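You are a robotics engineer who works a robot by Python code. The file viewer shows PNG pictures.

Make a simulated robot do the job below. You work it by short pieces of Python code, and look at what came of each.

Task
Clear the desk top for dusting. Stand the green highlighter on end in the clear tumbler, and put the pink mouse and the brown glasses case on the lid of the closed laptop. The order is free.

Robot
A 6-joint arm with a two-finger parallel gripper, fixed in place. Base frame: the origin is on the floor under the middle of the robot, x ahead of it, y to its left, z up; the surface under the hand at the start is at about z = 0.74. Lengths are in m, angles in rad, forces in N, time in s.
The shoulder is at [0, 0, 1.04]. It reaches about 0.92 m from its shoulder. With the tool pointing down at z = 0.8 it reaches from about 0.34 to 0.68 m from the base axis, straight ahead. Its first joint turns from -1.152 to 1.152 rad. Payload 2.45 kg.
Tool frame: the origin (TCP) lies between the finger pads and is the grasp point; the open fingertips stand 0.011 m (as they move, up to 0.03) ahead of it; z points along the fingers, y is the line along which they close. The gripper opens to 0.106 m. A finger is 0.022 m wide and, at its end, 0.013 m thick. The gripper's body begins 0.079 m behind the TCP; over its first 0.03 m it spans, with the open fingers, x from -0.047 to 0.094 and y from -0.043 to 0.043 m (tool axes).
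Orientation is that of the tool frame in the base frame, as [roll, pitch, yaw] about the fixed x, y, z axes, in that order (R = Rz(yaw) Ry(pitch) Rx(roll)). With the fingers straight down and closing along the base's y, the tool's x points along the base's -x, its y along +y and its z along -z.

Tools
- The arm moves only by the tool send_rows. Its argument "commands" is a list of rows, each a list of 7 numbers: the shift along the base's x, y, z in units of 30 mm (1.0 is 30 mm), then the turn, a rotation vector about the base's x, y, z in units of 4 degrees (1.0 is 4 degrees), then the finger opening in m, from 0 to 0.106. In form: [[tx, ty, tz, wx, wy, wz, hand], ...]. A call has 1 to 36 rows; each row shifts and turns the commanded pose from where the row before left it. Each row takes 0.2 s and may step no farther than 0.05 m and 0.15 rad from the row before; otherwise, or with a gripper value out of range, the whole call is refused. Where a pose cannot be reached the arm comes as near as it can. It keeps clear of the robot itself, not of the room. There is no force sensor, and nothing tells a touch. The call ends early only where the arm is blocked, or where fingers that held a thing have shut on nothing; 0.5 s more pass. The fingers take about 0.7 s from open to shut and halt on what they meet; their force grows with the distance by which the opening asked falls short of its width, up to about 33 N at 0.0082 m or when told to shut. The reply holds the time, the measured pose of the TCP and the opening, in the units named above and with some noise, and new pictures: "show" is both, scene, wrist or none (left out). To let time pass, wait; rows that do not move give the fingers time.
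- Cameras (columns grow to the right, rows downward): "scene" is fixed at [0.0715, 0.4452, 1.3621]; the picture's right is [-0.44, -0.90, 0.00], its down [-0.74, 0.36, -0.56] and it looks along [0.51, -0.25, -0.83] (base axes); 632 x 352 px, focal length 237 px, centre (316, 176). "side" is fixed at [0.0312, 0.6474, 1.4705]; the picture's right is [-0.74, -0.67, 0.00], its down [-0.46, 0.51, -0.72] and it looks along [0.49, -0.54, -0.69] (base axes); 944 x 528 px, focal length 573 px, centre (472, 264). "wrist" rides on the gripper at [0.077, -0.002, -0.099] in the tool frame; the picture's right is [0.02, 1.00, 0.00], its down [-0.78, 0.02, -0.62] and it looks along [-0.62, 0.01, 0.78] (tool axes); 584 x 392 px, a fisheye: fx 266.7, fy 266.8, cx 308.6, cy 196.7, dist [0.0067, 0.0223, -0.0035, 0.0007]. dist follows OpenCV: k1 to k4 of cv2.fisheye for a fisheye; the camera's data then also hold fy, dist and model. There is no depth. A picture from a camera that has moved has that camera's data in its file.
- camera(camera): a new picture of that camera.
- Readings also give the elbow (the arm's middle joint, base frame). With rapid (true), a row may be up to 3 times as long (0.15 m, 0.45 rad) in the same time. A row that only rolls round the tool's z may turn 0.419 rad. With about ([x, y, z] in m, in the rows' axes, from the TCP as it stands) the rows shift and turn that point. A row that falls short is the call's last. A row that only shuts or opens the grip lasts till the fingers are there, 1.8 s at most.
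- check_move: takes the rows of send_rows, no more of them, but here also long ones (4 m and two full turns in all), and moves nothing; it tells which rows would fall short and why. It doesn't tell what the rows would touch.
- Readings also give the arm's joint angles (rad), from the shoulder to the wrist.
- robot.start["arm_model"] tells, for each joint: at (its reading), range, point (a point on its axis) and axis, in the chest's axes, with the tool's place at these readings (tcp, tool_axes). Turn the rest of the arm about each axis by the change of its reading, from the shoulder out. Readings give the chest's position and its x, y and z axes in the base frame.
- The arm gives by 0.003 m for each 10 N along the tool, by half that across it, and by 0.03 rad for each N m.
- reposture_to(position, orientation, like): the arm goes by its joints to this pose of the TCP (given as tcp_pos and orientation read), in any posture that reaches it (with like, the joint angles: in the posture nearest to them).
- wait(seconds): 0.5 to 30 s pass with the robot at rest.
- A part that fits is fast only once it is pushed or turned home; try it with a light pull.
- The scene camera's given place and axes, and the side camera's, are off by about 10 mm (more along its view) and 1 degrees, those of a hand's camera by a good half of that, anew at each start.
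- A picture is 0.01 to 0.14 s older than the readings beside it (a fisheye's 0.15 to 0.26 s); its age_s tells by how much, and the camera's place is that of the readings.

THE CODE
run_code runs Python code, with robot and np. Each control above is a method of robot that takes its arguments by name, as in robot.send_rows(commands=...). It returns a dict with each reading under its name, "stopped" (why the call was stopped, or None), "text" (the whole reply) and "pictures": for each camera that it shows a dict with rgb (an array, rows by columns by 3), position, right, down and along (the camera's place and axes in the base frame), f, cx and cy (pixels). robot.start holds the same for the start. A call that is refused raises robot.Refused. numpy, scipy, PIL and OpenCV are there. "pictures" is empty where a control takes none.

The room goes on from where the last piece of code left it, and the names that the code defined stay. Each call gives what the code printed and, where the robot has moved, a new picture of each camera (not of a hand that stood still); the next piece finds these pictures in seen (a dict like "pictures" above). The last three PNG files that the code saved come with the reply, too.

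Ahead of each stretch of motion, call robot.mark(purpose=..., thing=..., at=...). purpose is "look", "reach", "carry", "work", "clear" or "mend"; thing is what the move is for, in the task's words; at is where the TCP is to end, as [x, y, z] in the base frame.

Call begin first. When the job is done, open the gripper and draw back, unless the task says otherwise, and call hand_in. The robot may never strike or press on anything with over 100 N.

Request:
begin()

```text
The code runs in /workdir/runs/start0.
t: 0.0
tcp_pos: [0.352, -0.0216, 0.9915]
orientation: [-3.141, 0.0, -3.14]
gripper_width: 0.1058
joint angles: [0.065, -0.007, 0.0, 2.058, 0.0, 1.571, -0.065]
elbow: [-0.003, -0.0012, 1.3525]
chest position: [0.0001, -0.0007, 1.0387]
chest axes: [[1.0, 0.0004, 0.0], [-0.0004, 1.0, 0.0], [0.0, 0.0, 1.0]]
at 0 s; pictures: scene, wrist, side
```

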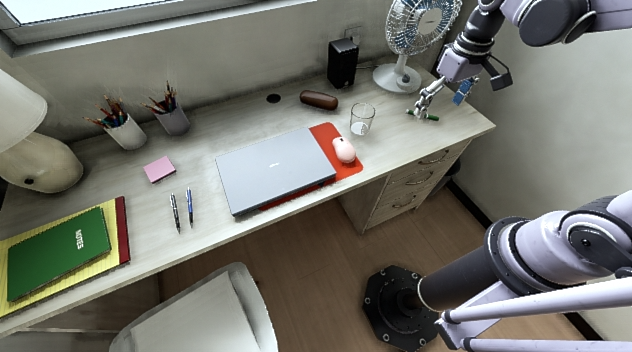

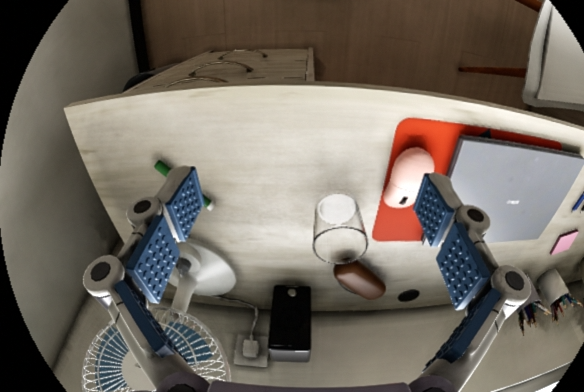

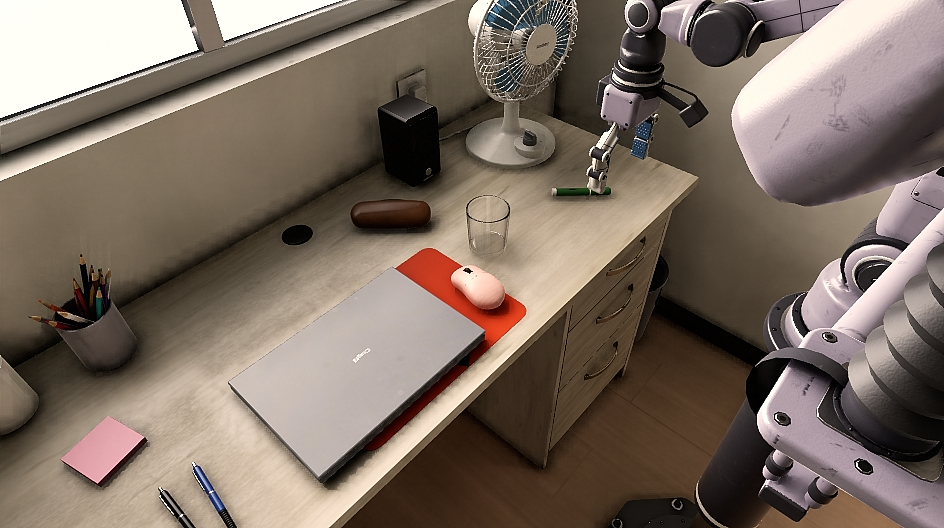

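```python
import cv2, json
from PIL import Image
S=robot.start
print({k:v for k,v in S.items() if k not in('pictures',)})
for n,p in S['pictures'].items():
    print(n,{k:v for k,v in p.items() if k!='rgb'},p['rgb'].shape)
def crop(p,box,s,name):
    im=Image.fromarray(p['rgb'] if isinstance(p,dict) else p).crop(box)
    im=im.resize((im.width*s,im.height*s),Image.BICUBIC); im.save(name)
P0=S['pictures']
crop(P0['side'],(330,150,660,350),4,'a.png')
crop(P0['wrist'],(120,100,480,330),4,'b.png')
crop(P0['scene'],(280,60,480,190),6,'c.png')
```

```text
{'stopped': None, 'text': 't: 0.0\ntcp_pos: [0.352, -0.0216, 0.9915]\norientation: [-3.141, 0.0, -3.14]\ngripper_width: 0.1058\njoint angles: [0.065, -0.007, 0.0, 2.058, 0.0, 1.571, -0.065]\nelbow: [-0.003, -0.0012, 1.3525]\nchest position: [0.0001, -0.0007, 1.0387]\nchest axes: [[1.0, 0.0004, 0.0], [-0.0004, 1.0, 0.0], [0.0, 0.0, 1.0]]', 't': 0.0, 'tcp_pos': [0.352, -0.0216, 0.9915], 'orientation': [-3.141, 0.0, -3.14], 'gripper_width': 0.1058, 'joint angles': [0.065, -0.007, 0.0, 2.058, 0.0, 1.571, -0.065], 'elbow': [-0.003, -0.0012, 1.3525], 'chest position': [0.0001, -0.0007, 1.0387], 'chest axes': [[1.0, 0.0004, 0.0], [-0.0004, 1.0, 0.0], [0.0, 0.0, 1.0]], 'arm_model': {'at': [0.06458, -0.00681, 0.0, 2.05827, 0.00035, 1.57045, -0.06528], 'range': [[-1.11701, 1.11701], [-0.90757, 1.46608], [0.0, 0.0], [0.48869, 2.9147], [-2.86234, 2.86234], [-2.00713, 2.00713], [-3.00197, 3.00197]], 'point': [[0.0, 0.0, -0.115], [0.0, 0.0, 0.0], [-0.0006, 0.0, 0.0936], [-0.0021, 0.0001, 0.312], [0.2518, -0.0163, 0.1771], [0.3516, -0.0228, 0.1771], [0.3516, -0.0227, 0.1131]], 'axis': [[0.0, 0.0, -1.0], [0.0, 0.0, 0.0], [0.0, 0.0, 0.0], [0.0, 0.0, 0.0], [0.9979, -0.0646, 0.0], [0.0646, 0.9979, 0.0003], [0.0004, 0.0003, -1.0]], 'slides': [False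, False, False, False, False, False, False], 'tcp': [0.3517, -0.0227, -0.0489], 'tool_axes': [[-1.0, -0.0006, -0.0004], [-0.0006, 1.0, 0.0003], [0.0004, 0.0003, -1.0]]}}
scene {'position': array([0.0715, 0.4452, 1.3621]), 'right': array([-0.4366, -0.8996,  0.    ]), 'down': array([-0.7445,  0.3613, -0.5614]), 'along': array([ 0.5051, -0.2451, -0.8275]), 'f': 236.8, 'cx': 316.0, 'cy': 176.0, 'age_s': 0.02} (352, 632, 3)
wrist {'position': array([ 0.2755, -0.0246,  1.0924]), 'right': array([-2.280e-02,  9.997e-01, -9.000e-04]), 'down': array([0.7826, 0.0185, 0.6222]), 'along': array([ 0.622 ,  0.0134, -0.7829]), 'f': 266.7, 'cx': 308.6, 'cy': 196.7, 'fy': 266.8, 'dist': array([ 0.0067,  0.0223, -0.0035,  0.0007]), 'model': 'fisheye', 'age_s': 0.202} (392, 584, 3)
side {'position': array([0.0312, 0.6474, 1.4705]), 'right': array([-0.742 , -0.6704,  0.    ]), 'down': array([-0.4627,  0.512 , -0.7237]), 'along': array([ 0.4852, -0.537 , -0.6901]), 'f': 573.0, 'cx': 472.0, 'cy': 264.0, 'age_s': 0.044} (528, 944, 3)
at 0 s; pictures: a.png, b.png, c.png
```

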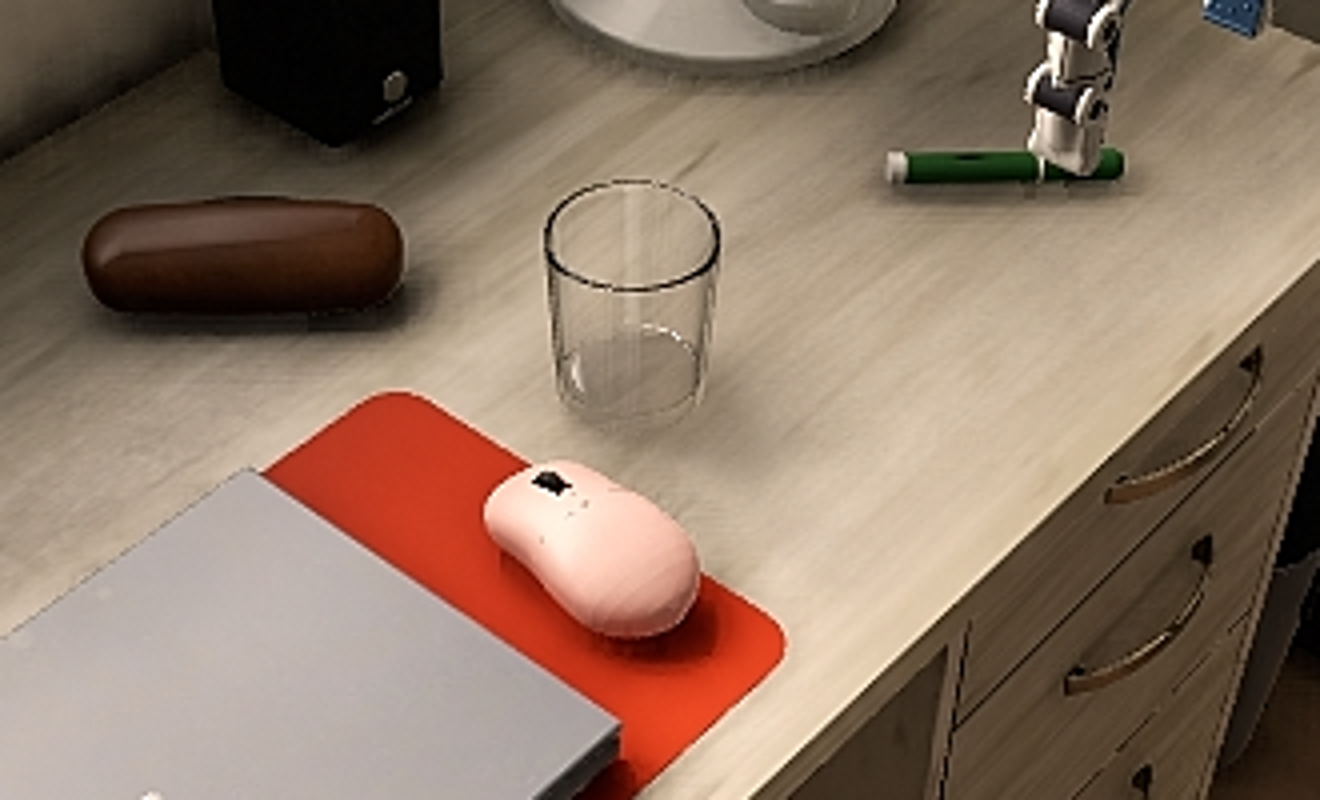

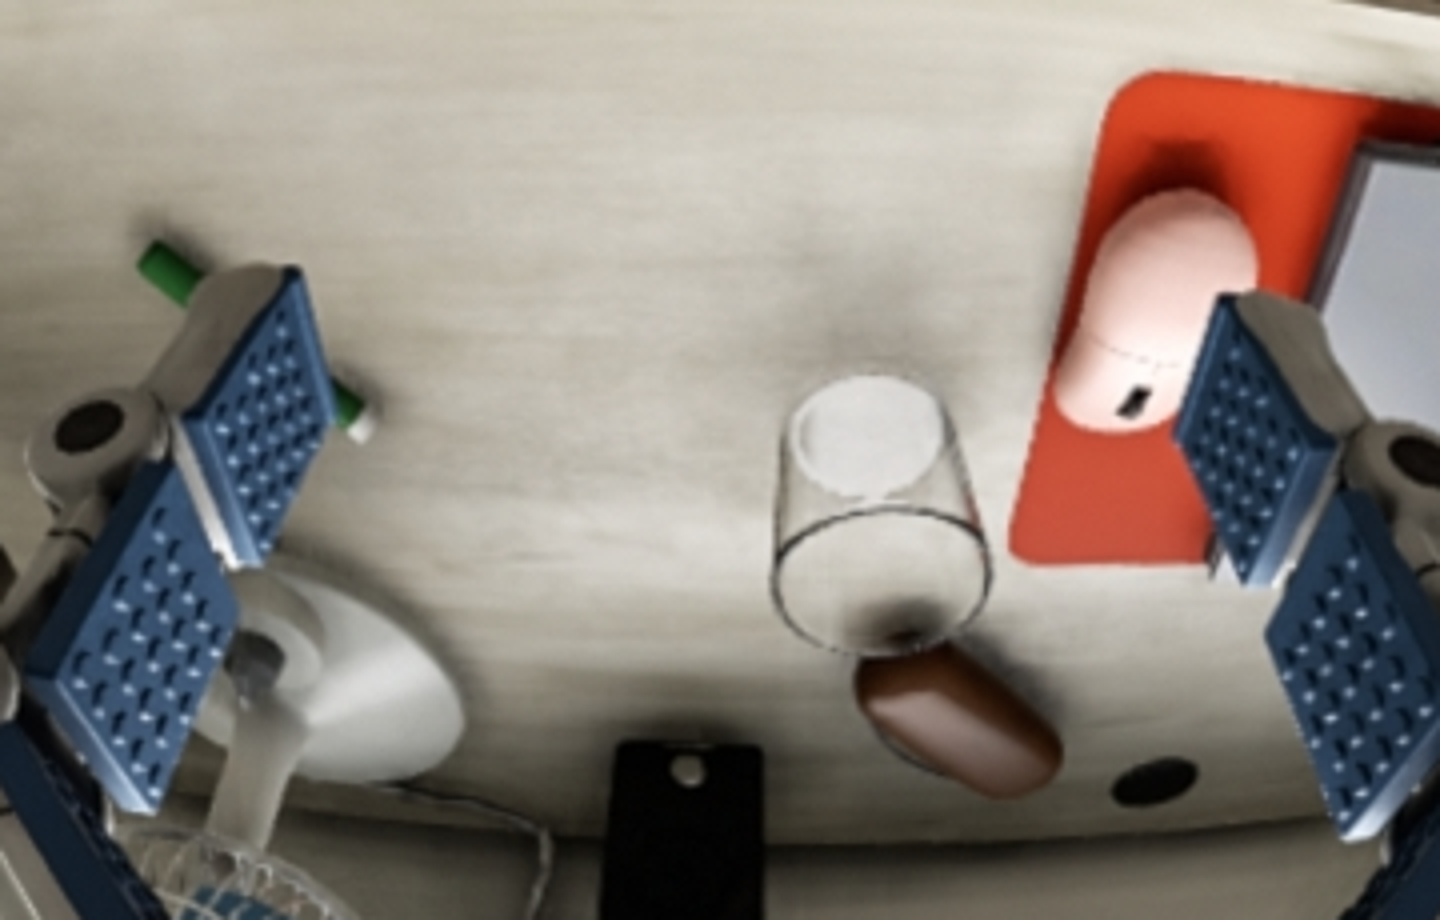

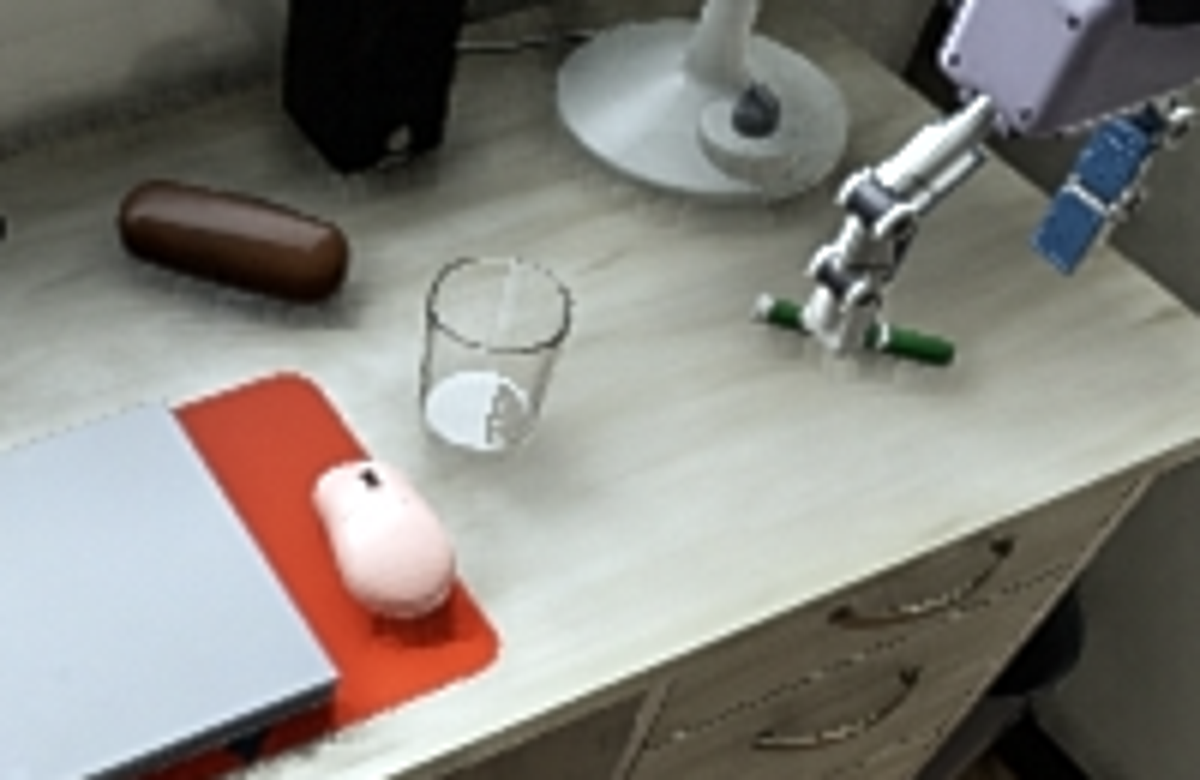

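```python
from scipy.spatial.transform import Rotation as Rot
from scipy.optimize import least_squares
def ray(p,u,v):
    if p.get('model')=='fisheye':
        K=np.array([[p['f'],0,p['cx']],[0,p['fy'],p['cy']],[0,0,1]])
        x=(u-p['cx'])/p['f'];y=(v-p['cy'])/p['fy']
        td=np.hypot(x,y);t=td;k=p['dist']
        for i in range(20):
            t=t-(t*(1+k[0]*t**2+k[1]*t**4+k[2]*t**6+k[3]*t**8)-td)/(1+3*k[0]*t**2+5*k[1]*t**4+7*k[2]*t**6+9*k[3]*t**8)
        s=np.sin(t)/max(td,1e-9)
        d=p['right']*x*s+p['down']*y*s+p['along']*np.cos(t)
    else:
        d=p['right']*(u-p['cx'])/p['f']+p['down']*(v-p['cy'])/p['f']+p['along']
    return np.array(p['position']),d/np.linalg.norm(d)
def proj(p,X):
    X=np.atleast_2d(X)-p['position']
    x=X@p['right'];y=X@p['down'];z=X@p['along']
    if p.get('model')=='fisheye':
        r=np.hypot(x,y);t=np.arctan2(r,z);k=p['dist']
        td=t*(1+k[0]*t**2+k[1]*t**4+k[2]*t**6+k[3]*t**8)
        return np.c_[p['cx']+p['f']*td*x/r,p['cy']+p['fy']*td*y/r]
    return np.c_[p['cx']+p['f']*x/z,p['cy']+p['f']*y/z]
def onz(p,u,v,z):
    o,d=ray(p,u,v);return o+d*(z-o[2])/d[2]
def tri(obs):
    A=np.zeros((3,3));b=np.zeros(3);rs=[]
    for p,u,v in obs:
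        o,d=ray(p,u,v);M=np.eye(3)-np.outer(d,d);A+=M;b+=M@o;rs.append((o,M))
    X=np.linalg.solve(A,b)
    return X,[round(float(np.linalg.norm(M@(X-o))),4) for o,M in rs]
np.set_printoptions(precision=4,suppress=True)
sd,wr,sc=P0['side'],P0['wrist'],P0['scene']
A=lambda x,y:(sd,330+x/4-.5,150+y/4-.5)
B=lambda x,y:(wr,120+x/4-.5,100+y/4-.5)
C=lambda x,y:(sc,280+x/6-.5,60+y/6-.5)
F={'hl_white':[A(888,167),B(368,435),C(755,307)],
'hl_green':[A(1125,163),B(148,255),C(955,353)],
'rim':[A(632,235),B(880,582),C(499,304)],
'tbot':[A(632,375),B(866,435),C(478,410)],
'wheel':[A(550,482),B(1134,402),C(370,477)],
'lapcorner':[A(620,722),B(1365,150),C(337,680)],
'logo':[A(394,86),B(688,770),C(398,139)],
'case':[A(243,255),B(958,718),C(233,241)],
'hole':[(sd,297,234.5),B(1154,782),(sc,273,98)],
'deskcorner':[(sd,698,178),(wr,65,108),(sc,495,126)],
}
for k,o in F.items():
    print(k,*tri(o),[onz(*q,0.74) for q in o])
crop(sd,(200,230,540,500),4,'a.png')
crop(wr,(384,100,584,300),5,'b.png')
crop(sc,(200,110,380,230),6,'c.png')
```

```text
hl_white [ 0.568  -0.1855  0.7516] [0.0071, 0.0068, 0.0072] [array([ 0.5697, -0.2013,  0.74  ]), array([ 0.5867, -0.1958,  0.74  ]), array([ 0.5763, -0.1876,  0.74  ])]
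hl_green [ 0.4748 -0.2657  0.755 ] [0.0073, 0.0044, 0.0067] [array([ 0.478, -0.289,  0.74 ]), array([ 0.4886, -0.28  ,  0.74  ]), array([ 0.486 , -0.2744,  0.74  ])]
rim [0.5618 0.0284 0.8351] [0.007, 0.0053, 0.006] [array([ 0.6326, -0.0657,  0.74  ]), array([0.6777, 0.0462, 0.74  ]), array([ 0.6515, -0.0392,  0.74  ])]
tbot [0.5605 0.029  0.7543] [0.0085, 0.0058, 0.0056] [array([0.5614, 0.0162, 0.74  ]), array([0.5802, 0.0301, 0.74  ]), array([0.5747, 0.0243, 0.74  ])]
wheel [0.5203 0.1291 0.7811] [0.0075, 0.0046, 0.005] [array([0.5409, 0.0969, 0.74  ]), array([0.559 , 0.1493, 0.74  ]), array([0.5551, 0.1112, 0.74  ])]
lapcorner [0.4149 0.2039 0.767 ] [0.0072, 0.0018, 0.007] [array([0.4238, 0.1821, 0.74  ]), array([0.428 , 0.2217, 0.74  ]), array([0.4347, 0.1989, 0.74  ])]
logo [ 0.7932 -0.0477  0.7732] [0.0074, 0.0076, 0.0058] [array([ 0.8186, -0.078 ,  0.74  ]), array([ 0.8615, -0.0545,  0.74  ]), array([ 0.8345, -0.0688,  0.74  ])]
case [0.7534 0.0981 0.7653] [0.0076, 0.0064, 0.0055] [array([0.7687, 0.0795, 0.74  ]), array([0.8016, 0.1065, 0.74  ]), array([0.7843, 0.0888, 0.74  ])]
hole [0.8565 0.2499 0.7514] [0.0101, 0.0084, 0.0053] [array([0.8543, 0.2461, 0.74  ]), array([0.8917, 0.2606, 0.74  ]), array([0.8747, 0.2508, 0.74  ])]
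deskcorner [ 0.367  -0.4607  0.7303] [0.0069, 0.0025, 0.0085] [array([ 0.3603, -0.4559,  0.74  ]), array([ 0.3659, -0.4526,  0.74  ]), array([ 0.3631, -0.4335,  0.74  ])]
at 0 s; pictures: a.png, b.png, c.png
```

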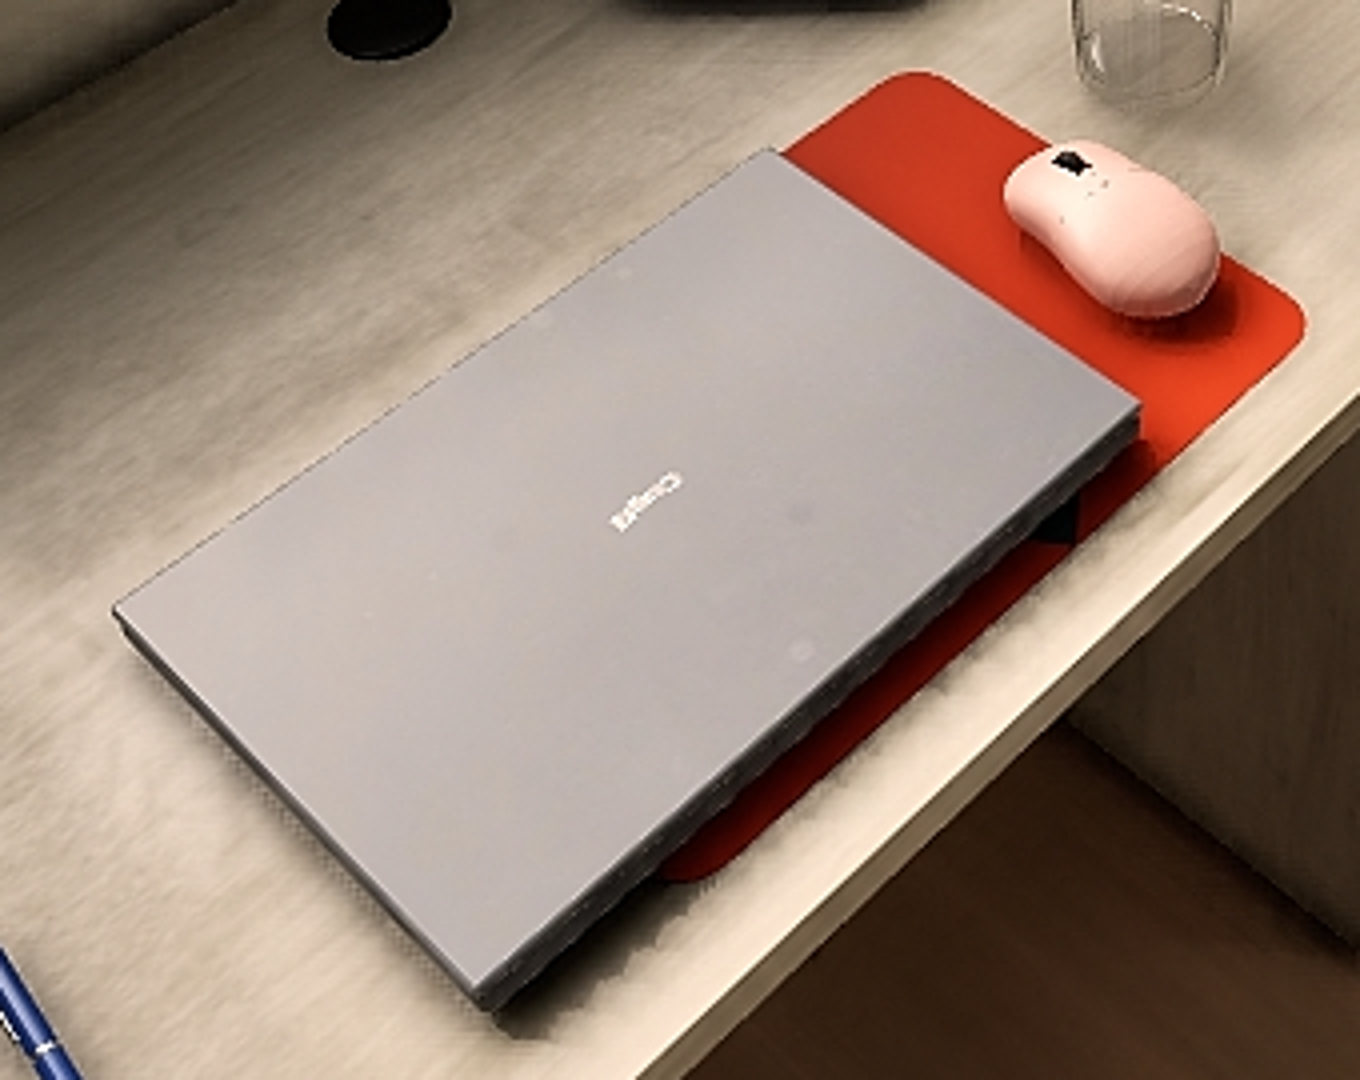

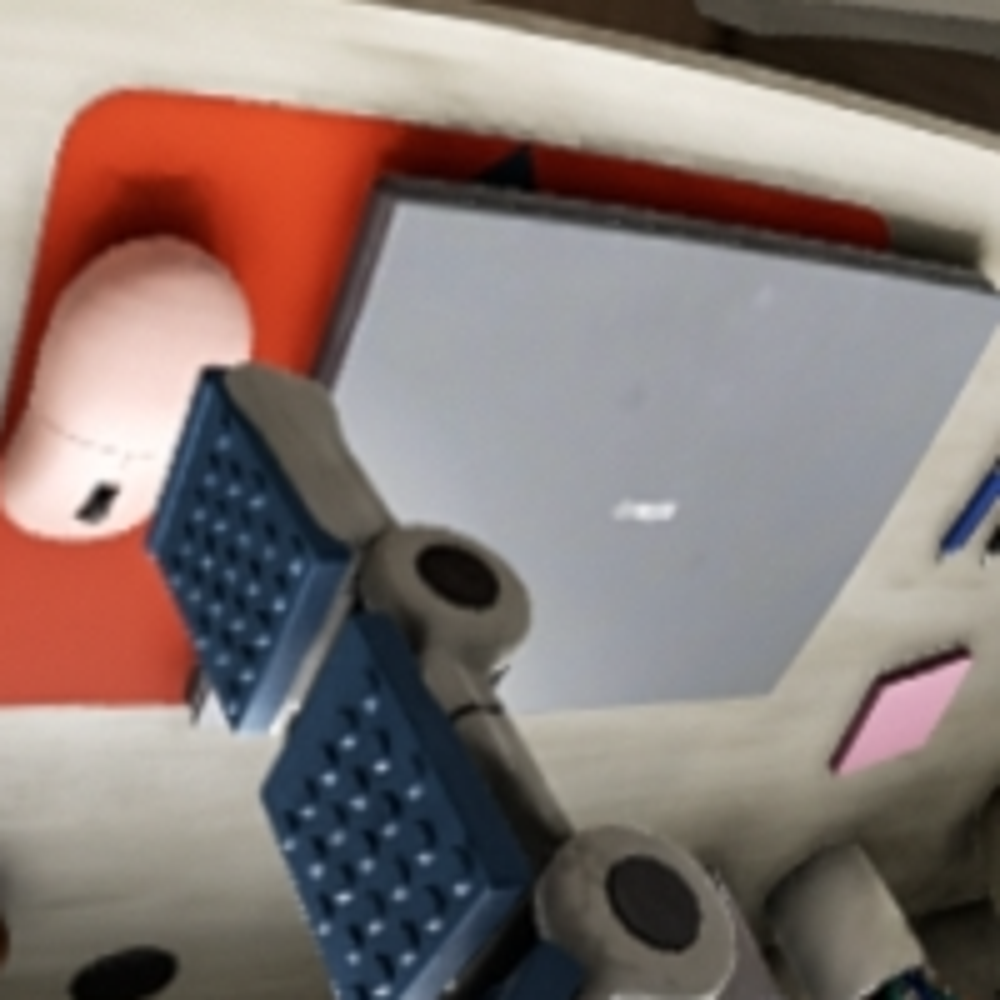

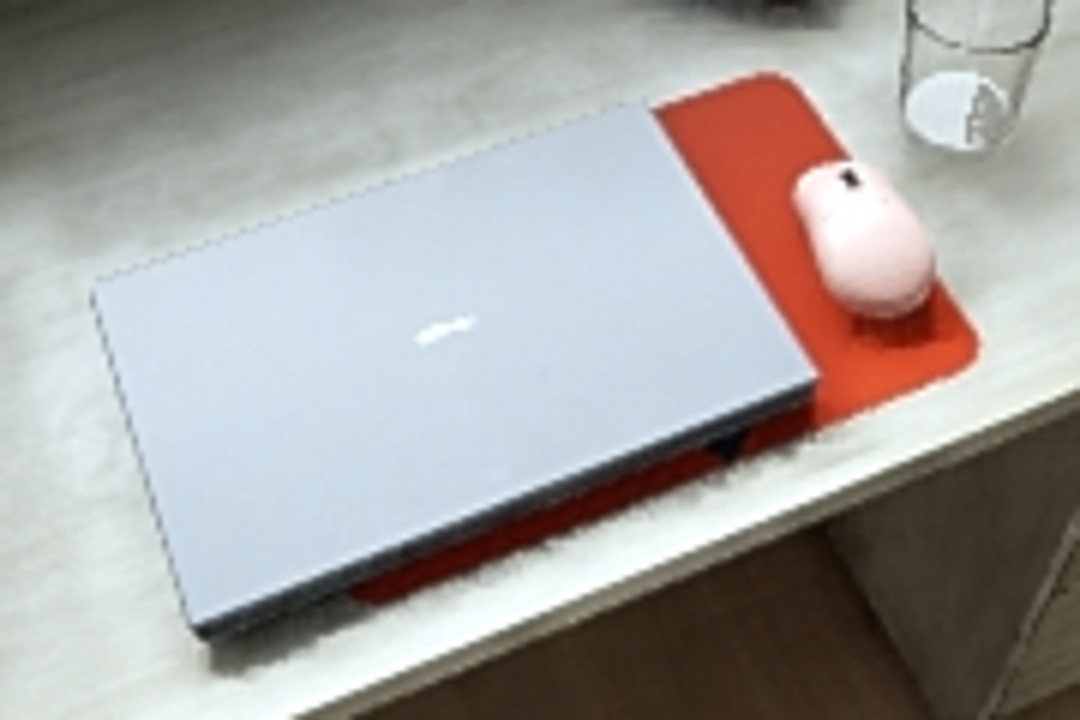

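```python
def avg(cam,n=6):
    ps=[robot.camera(camera=cam)['pictures'][cam] for i in range(n)]
    p=dict(ps[0]);p['rgb']=np.mean([q['rgb'].astype(float) for q in ps],0).round().astype(np.uint8)
    for k in('position','right','down','along'): p[k]=np.mean([q[k] for q in ps],0)
    return p
r=robot.camera(camera='side');print(r['text'], r.keys())
crop(sd,(560,0,780,210),6,'a.png')
crop(sc,(370,0,530,130),8,'b.png')
crop(wr,(0,0,584,392),3,'c.png')
```

```text
taken dict_keys(['stopped', 'text', 'taken', 'pictures'])
at 0 s; pictures: a.png, b.png, c.png
```

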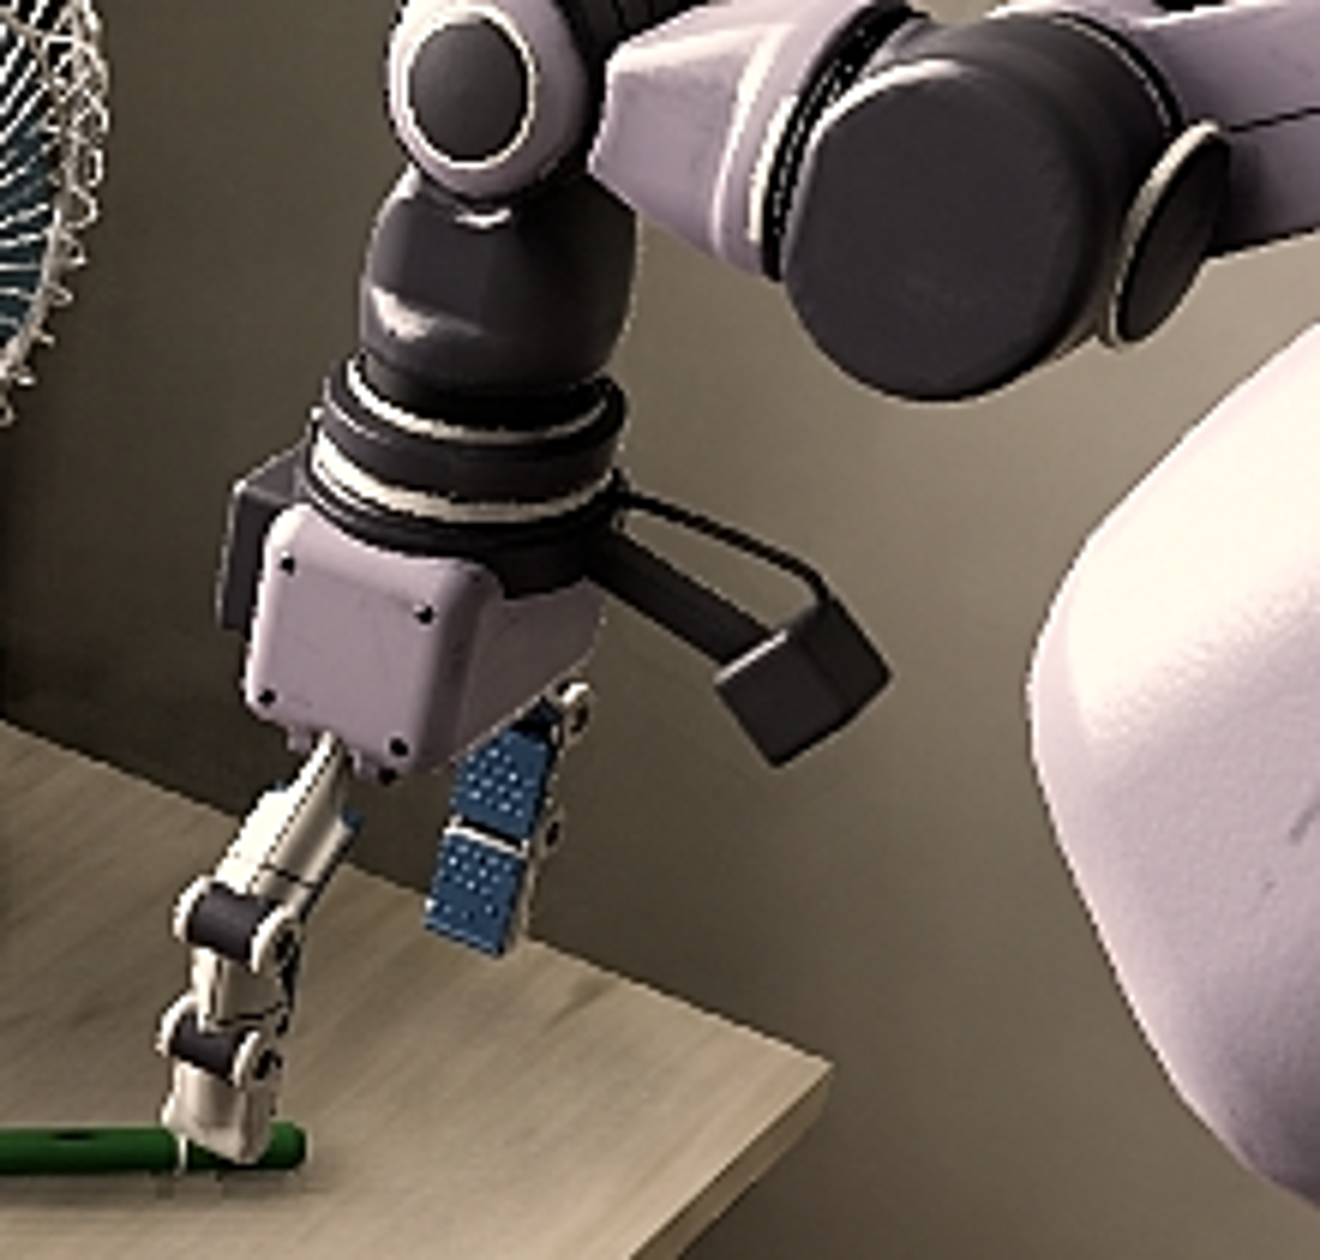

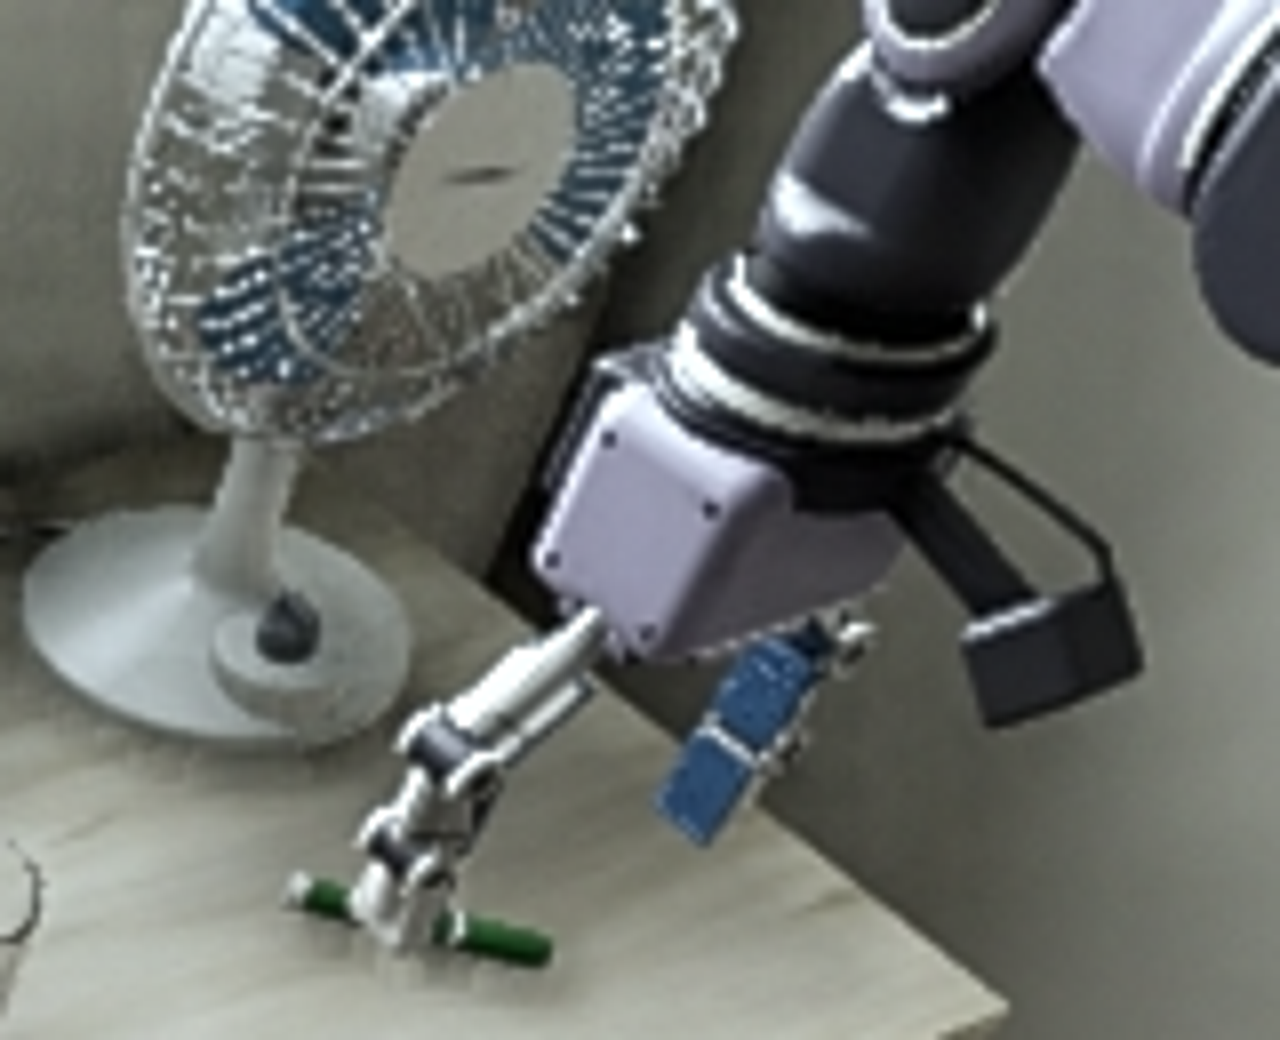

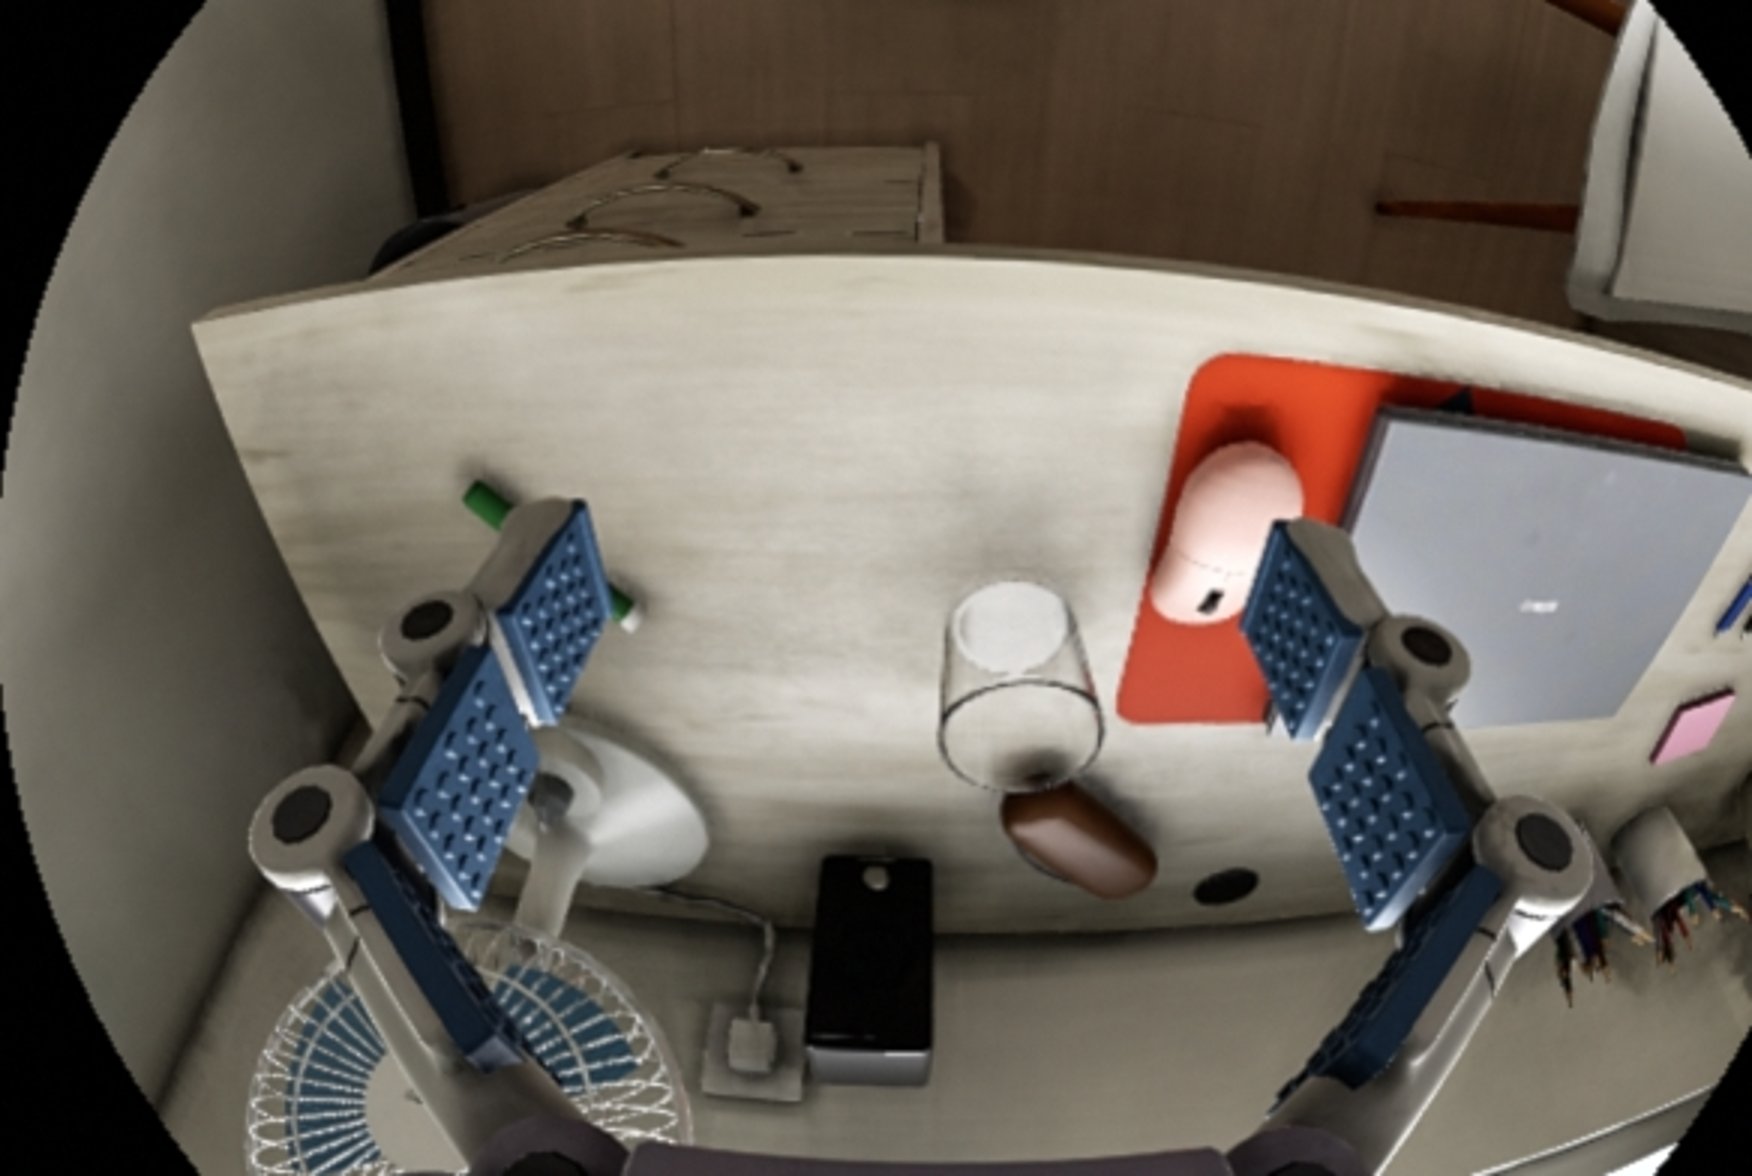

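```python
def Rof(r): return Rot.from_euler('xyz',r['orientation']).as_matrix()
views={}
def addview(name,p,kind,r): views[name]=dict(p=p,kind=kind,T=np.array(r['tcp_pos']),R=Rof(r))
addview('sd0',sd,'side',S);addview('sc0',sc,'scene',S);addview('w0',wr,'wrist',S)
def mk(v,x0,y0,s): return lambda x,y:(v,x0+x/s-.5,y0+y/s-.5)
A=mk('sd0',330,150,4);B=mk('w0',120,100,4);C=mk('sc0',280,60,6)
A2=mk('sd0',200,230,4);B2=mk('w0',384,100,5);C2=mk('sc0',200,110,6)
A3=mk('sd0',560,0,6);B3=mk('w0',0,0,3);C3=mk('sc0',370,0,8)
F={'hl_white':[A(888,167),B(366,433),C(756,307)],
'hl_green':[A(1123,163),B(148,255),C(953,353)],
'rim':[A(632,235),B(880,582),C(499,304)],
'wheel':[A(550,482),B(1134,402),C(370,477)],
'lapFR':[A(620,722),B2(395,197),C(337,680)],
'lapFL':[A2(478,990),B2(1000,295),C2(197,626)],
'lapBL':[A2(115,608),B2(772,692),C2(92,286)],
'lapBR':[A2(768,148),C2(640,97)],
'laplogo':[A2(646,501),B2(645,511),C2(445,330)],
'logo':[A(394,86),B(688,770),C(398,139)],
'hole':[A2(389,21),B(1154,782),('sc0',273,98)],
'deskcorner':[A3(833,1066),B3(192,325),C3(1008,1005)],
'mattri':[A2(1076,544),B2(530,143),C2(730,462)],
'fanhub':[('sd0',542,45),B3(415,1100),C3(478,175)],
'screw1':[A3(288,564),C3(609,438)],'screw2':[A3(425,612),C3(711,509)],'screw3':[A3(267,696),C3(552,559)],'screw4':[A3(399,746),C3(647,633)],
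}
ondesk={'hole':0.001,'deskcorner':0.0,'mattri':0.003}
onlap=['lapFR','lapFL','lapBL','lapBR','laplogo']
TP=[(B3(584,503),(.011,-.053,.011)),(B3(612,613),(-.011,-.053,.011)),(B3(1274,522),(.011,.053,.011)),(B3(1241,630),(-.011,.053,.011)),
(A3(425,925),(-.011,-.053,.011)),(A3(500,957),(.011,-.053,.011)),(C3(655,808),(-.011,-.053,.011)),(C3(703,846),(.011,-.053,.011))]
kinds=['side','scene','wrist']
CAL={k:np.zeros(6) for k in kinds}
def corr(p,kind,c=None):
    c=CAL[kind] if c is None else c
    M=np.c_[p['right'],p['down'],p['along']]
    q=dict(p);q['position']=p['position']+M@c[:3]
    M2=M@Rot.from_rotvec(c[3:]).as_matrix()
    q['right'],q['down'],q['along']=M2.T
    return q
def bundle(verbose=True):
    global PT,ZD,ZL,CV
    names=list(F); wv=[n for n in views if views[n]['kind']=='wrist']
    X0=[tri([(corr(views[v]['p'],views[v]['kind']),a,b) for v,a,b in F[n]])[0] for n in names]
    x0=np.r_[np.concatenate([CAL[k] for k in kinds]),.74,.765,np.zeros(6*len(wv)),np.concatenate(X0)]
    o=20+6*len(wv)
    def cams(x):
        cs={n:corr(v['p'],v['kind'],x[6*kinds.index(v['kind']):][:6]) for n,v in views.items()}
        for i,n in enumerate(wv): cs[n]=corr(cs[n],'wrist',x[20+6*i:26+6*i])
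        return cs
    def res(x,lab=None):
        cs=cams(x);r=[]
        for i,n in enumerate(names):
            X=x[o+3*i:o+3+3*i]
            for v,a,b in F[n]:
                e=proj(cs[v],X)[0]-[a,b];r+=list(e/0.6)
                if lab is not None and np.linalg.norm(e)>1: lab.append((n,v,e.round(1)))
            if n in ondesk:r.append((X[2]-x[18]-ondesk[n])/.001)
            if n in onlap:r.append((X[2]-x[19])/.001)
        for (v,a,b),t in TP:
            e=proj(cs[v],views[v]['T']+views[v]['R']@np.array(t))[0]-[a,b];r+=list(e/(2.0 if views[v]['kind']=='wrist' else .8))
            if lab is not None: lab.append(('tip',v,e.round(1)))
        sg=np.array([.007,.007,.012,.012,.012,.012])
        r+=list(x[:6]/sg)+list(x[6:12]/sg)+list(x[12:18]/sg/.55)+[(x[18]-.74)/.005]
        r+=list(x[20:o]/np.tile([.0004]*3+[.0015]*3,len(wv)))
        return np.array(r)
    s=least_squares(res,x0,loss='soft_l1',f_scale=2,x_scale=.01)
    x=s.x;cov=np.linalg.inv(s.jac.T@s.jac);sg=np.sqrt(np.diag(cov))
    for i,k in enumerate(kinds):CAL[k]=x[6*i:6*i+6]
    PT={n:x[o+3*i:o+3+3*i] for i,n in enumerate(names)};ZD,ZL=x[18:20];CV=cams(x)
    if verbose:
        print(CAL,'desk',ZD,sg[18],'lap',ZL,sg[19],'cost',s.cost)
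        for i,n in enumerate(names):print(n,PT[n],sg[o+3*i:o+3+3*i])
        l=[];res(x,l);print(l)
bundle()
```

```text
{'side': array([-0.0015, -0.001 , -0.0013, -0.0015, -0.0074,  0.0084]), 'scene': array([ 0.0044,  0.0006, -0.0024, -0.004 ,  0.0006, -0.0077]), 'wrist': array([ 0.0009, -0.005 ,  0.0136,  0.0055,  0.0009, -0.0033])} desk 0.7381680483489121 0.003045188013013599 lap 0.760943810159222 0.0030422910130766603 cost 25.810914300847184
hl_white [ 0.5693 -0.1843  0.7467] [0.0039 0.0031 0.0043]
hl_green [ 0.4726 -0.2557  0.7575] [0.0036 0.0049 0.0054]
rim [0.5647 0.0272 0.8273] [0.0029 0.0014 0.0025]
wheel [0.5242 0.1275 0.7719] [0.0027 0.0019 0.0029]
lapFR [0.418  0.2025 0.7607] [0.0021 0.0023 0.0029]
lapFL [0.4184 0.5292 0.7597] [0.0032 0.0051 0.0032]
lapBL [0.6381 0.5295 0.7615] [0.0048 0.0053 0.0032]
lapBR [0.6407 0.2023 0.761 ] [0.0043 0.003  0.0032]
laplogo [0.5288 0.3666 0.7617] [0.0034 0.0037 0.0031]
logo [ 0.8007 -0.0492  0.7625] [0.0058 0.0026 0.0037]
hole [0.8663 0.2509 0.7389] [0.0064 0.0036 0.0032]
deskcorner [ 0.3654 -0.4446  0.7382] [0.0023 0.0054 0.0032]
mattri [0.4013 0.2604 0.7413] [0.0022 0.0027 0.003 ]
fanhub [ 0.6878 -0.2789  0.9984] [0.0051 0.0048 0.0024]
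screw1 [0.3716 0.0127 1.1116] [0.0082 0.0139 0.0081]
screw2 [0.3379 0.0118 1.1113] [0.0083 0.0157 0.0091]
screw3 [0.3706 0.0142 1.0805] [0.008  0.0137 0.0087]
screw4 [0.3386 0.0101 1.0779] [0.0081 0.0153 0.0098]
[('deskcorner', 'w0', array([-1.2, -0. ])), ('fanhub', 'sd0', array([ 0.4, -1. ])), ('fanhub', 'w0', array([ 2.1, -1. ])), ('fanhub', 'sc0', array([ 1. , -0.3])), ('tip', 'w0', array([-0.1, -0.5])), ('tip', 'w0', array([ 0.2, -0.1])), ('tip', 'w0', array([ 0.2, -1.8])), ('tip', 'w0', array([-0.5, -1.5])), ('tip', 'sd0', array([-0.3, -0.2])), ('tip', 'sd0', array([-0.1, -0.3])), ('tip', 'sc0', array([-0.6, -0.9])), ('tip', 'sc0', array([-0.2, -0.4]))]
at 0 s; pictures: none, as the robot has not moved
```

```python
def ortho(p,c,z,half=.1,n=500):
    g=np.linspace(half,-half,n);X,Y=np.meshgrid(c[0]+g,c[1]+g,indexing='ij')
    uv=proj(p,np.c_[X.ravel(),Y.ravel(),np.full(n*n,z)]).astype(np.float32).reshape(n,n,2)
    im=cv2.remap(p['rgb'],uv[...,0],uv[...,1],cv2.INTER_CUBIC).copy()
    for k in np.arange(np.ceil((c[0]-half)*50),(c[0]+half)*50):
        i=int(round((c[0]+half-k/50)/(2*half)*(n-1)));im[i:i+1,::4]=(0,255,255);cv2.putText(im,'%.2f'%(k/50),(0,i),0,.4,(0,0,255))
    for k in np.arange(np.ceil((c[1]-half)*50),(c[1]+half)*50):
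        i=int(round((c[1]+half-k/50)/(2*half)*(n-1)));im[::4,i:i+1]=(0,255,255);cv2.putText(im,'%.2f'%(k/50),(i,12),0,.4,(0,0,255))
    return im
Image.fromarray(np.vstack([np.hstack([ortho(CV[v],(.5,.14),.758) for v in('sd0','sc0','w0')]),np.hstack([ortho(CV[v],(.76,.1),.76) for v in('sd0','sc0','w0')])])).save('a.png')
crop(sd,(440,250,520,320),14,'b.png')
crop(sd,(340,185,445,245),12,'c.png')
```

```text
at 0 s; pictures: a.png, b.png, c.png
```

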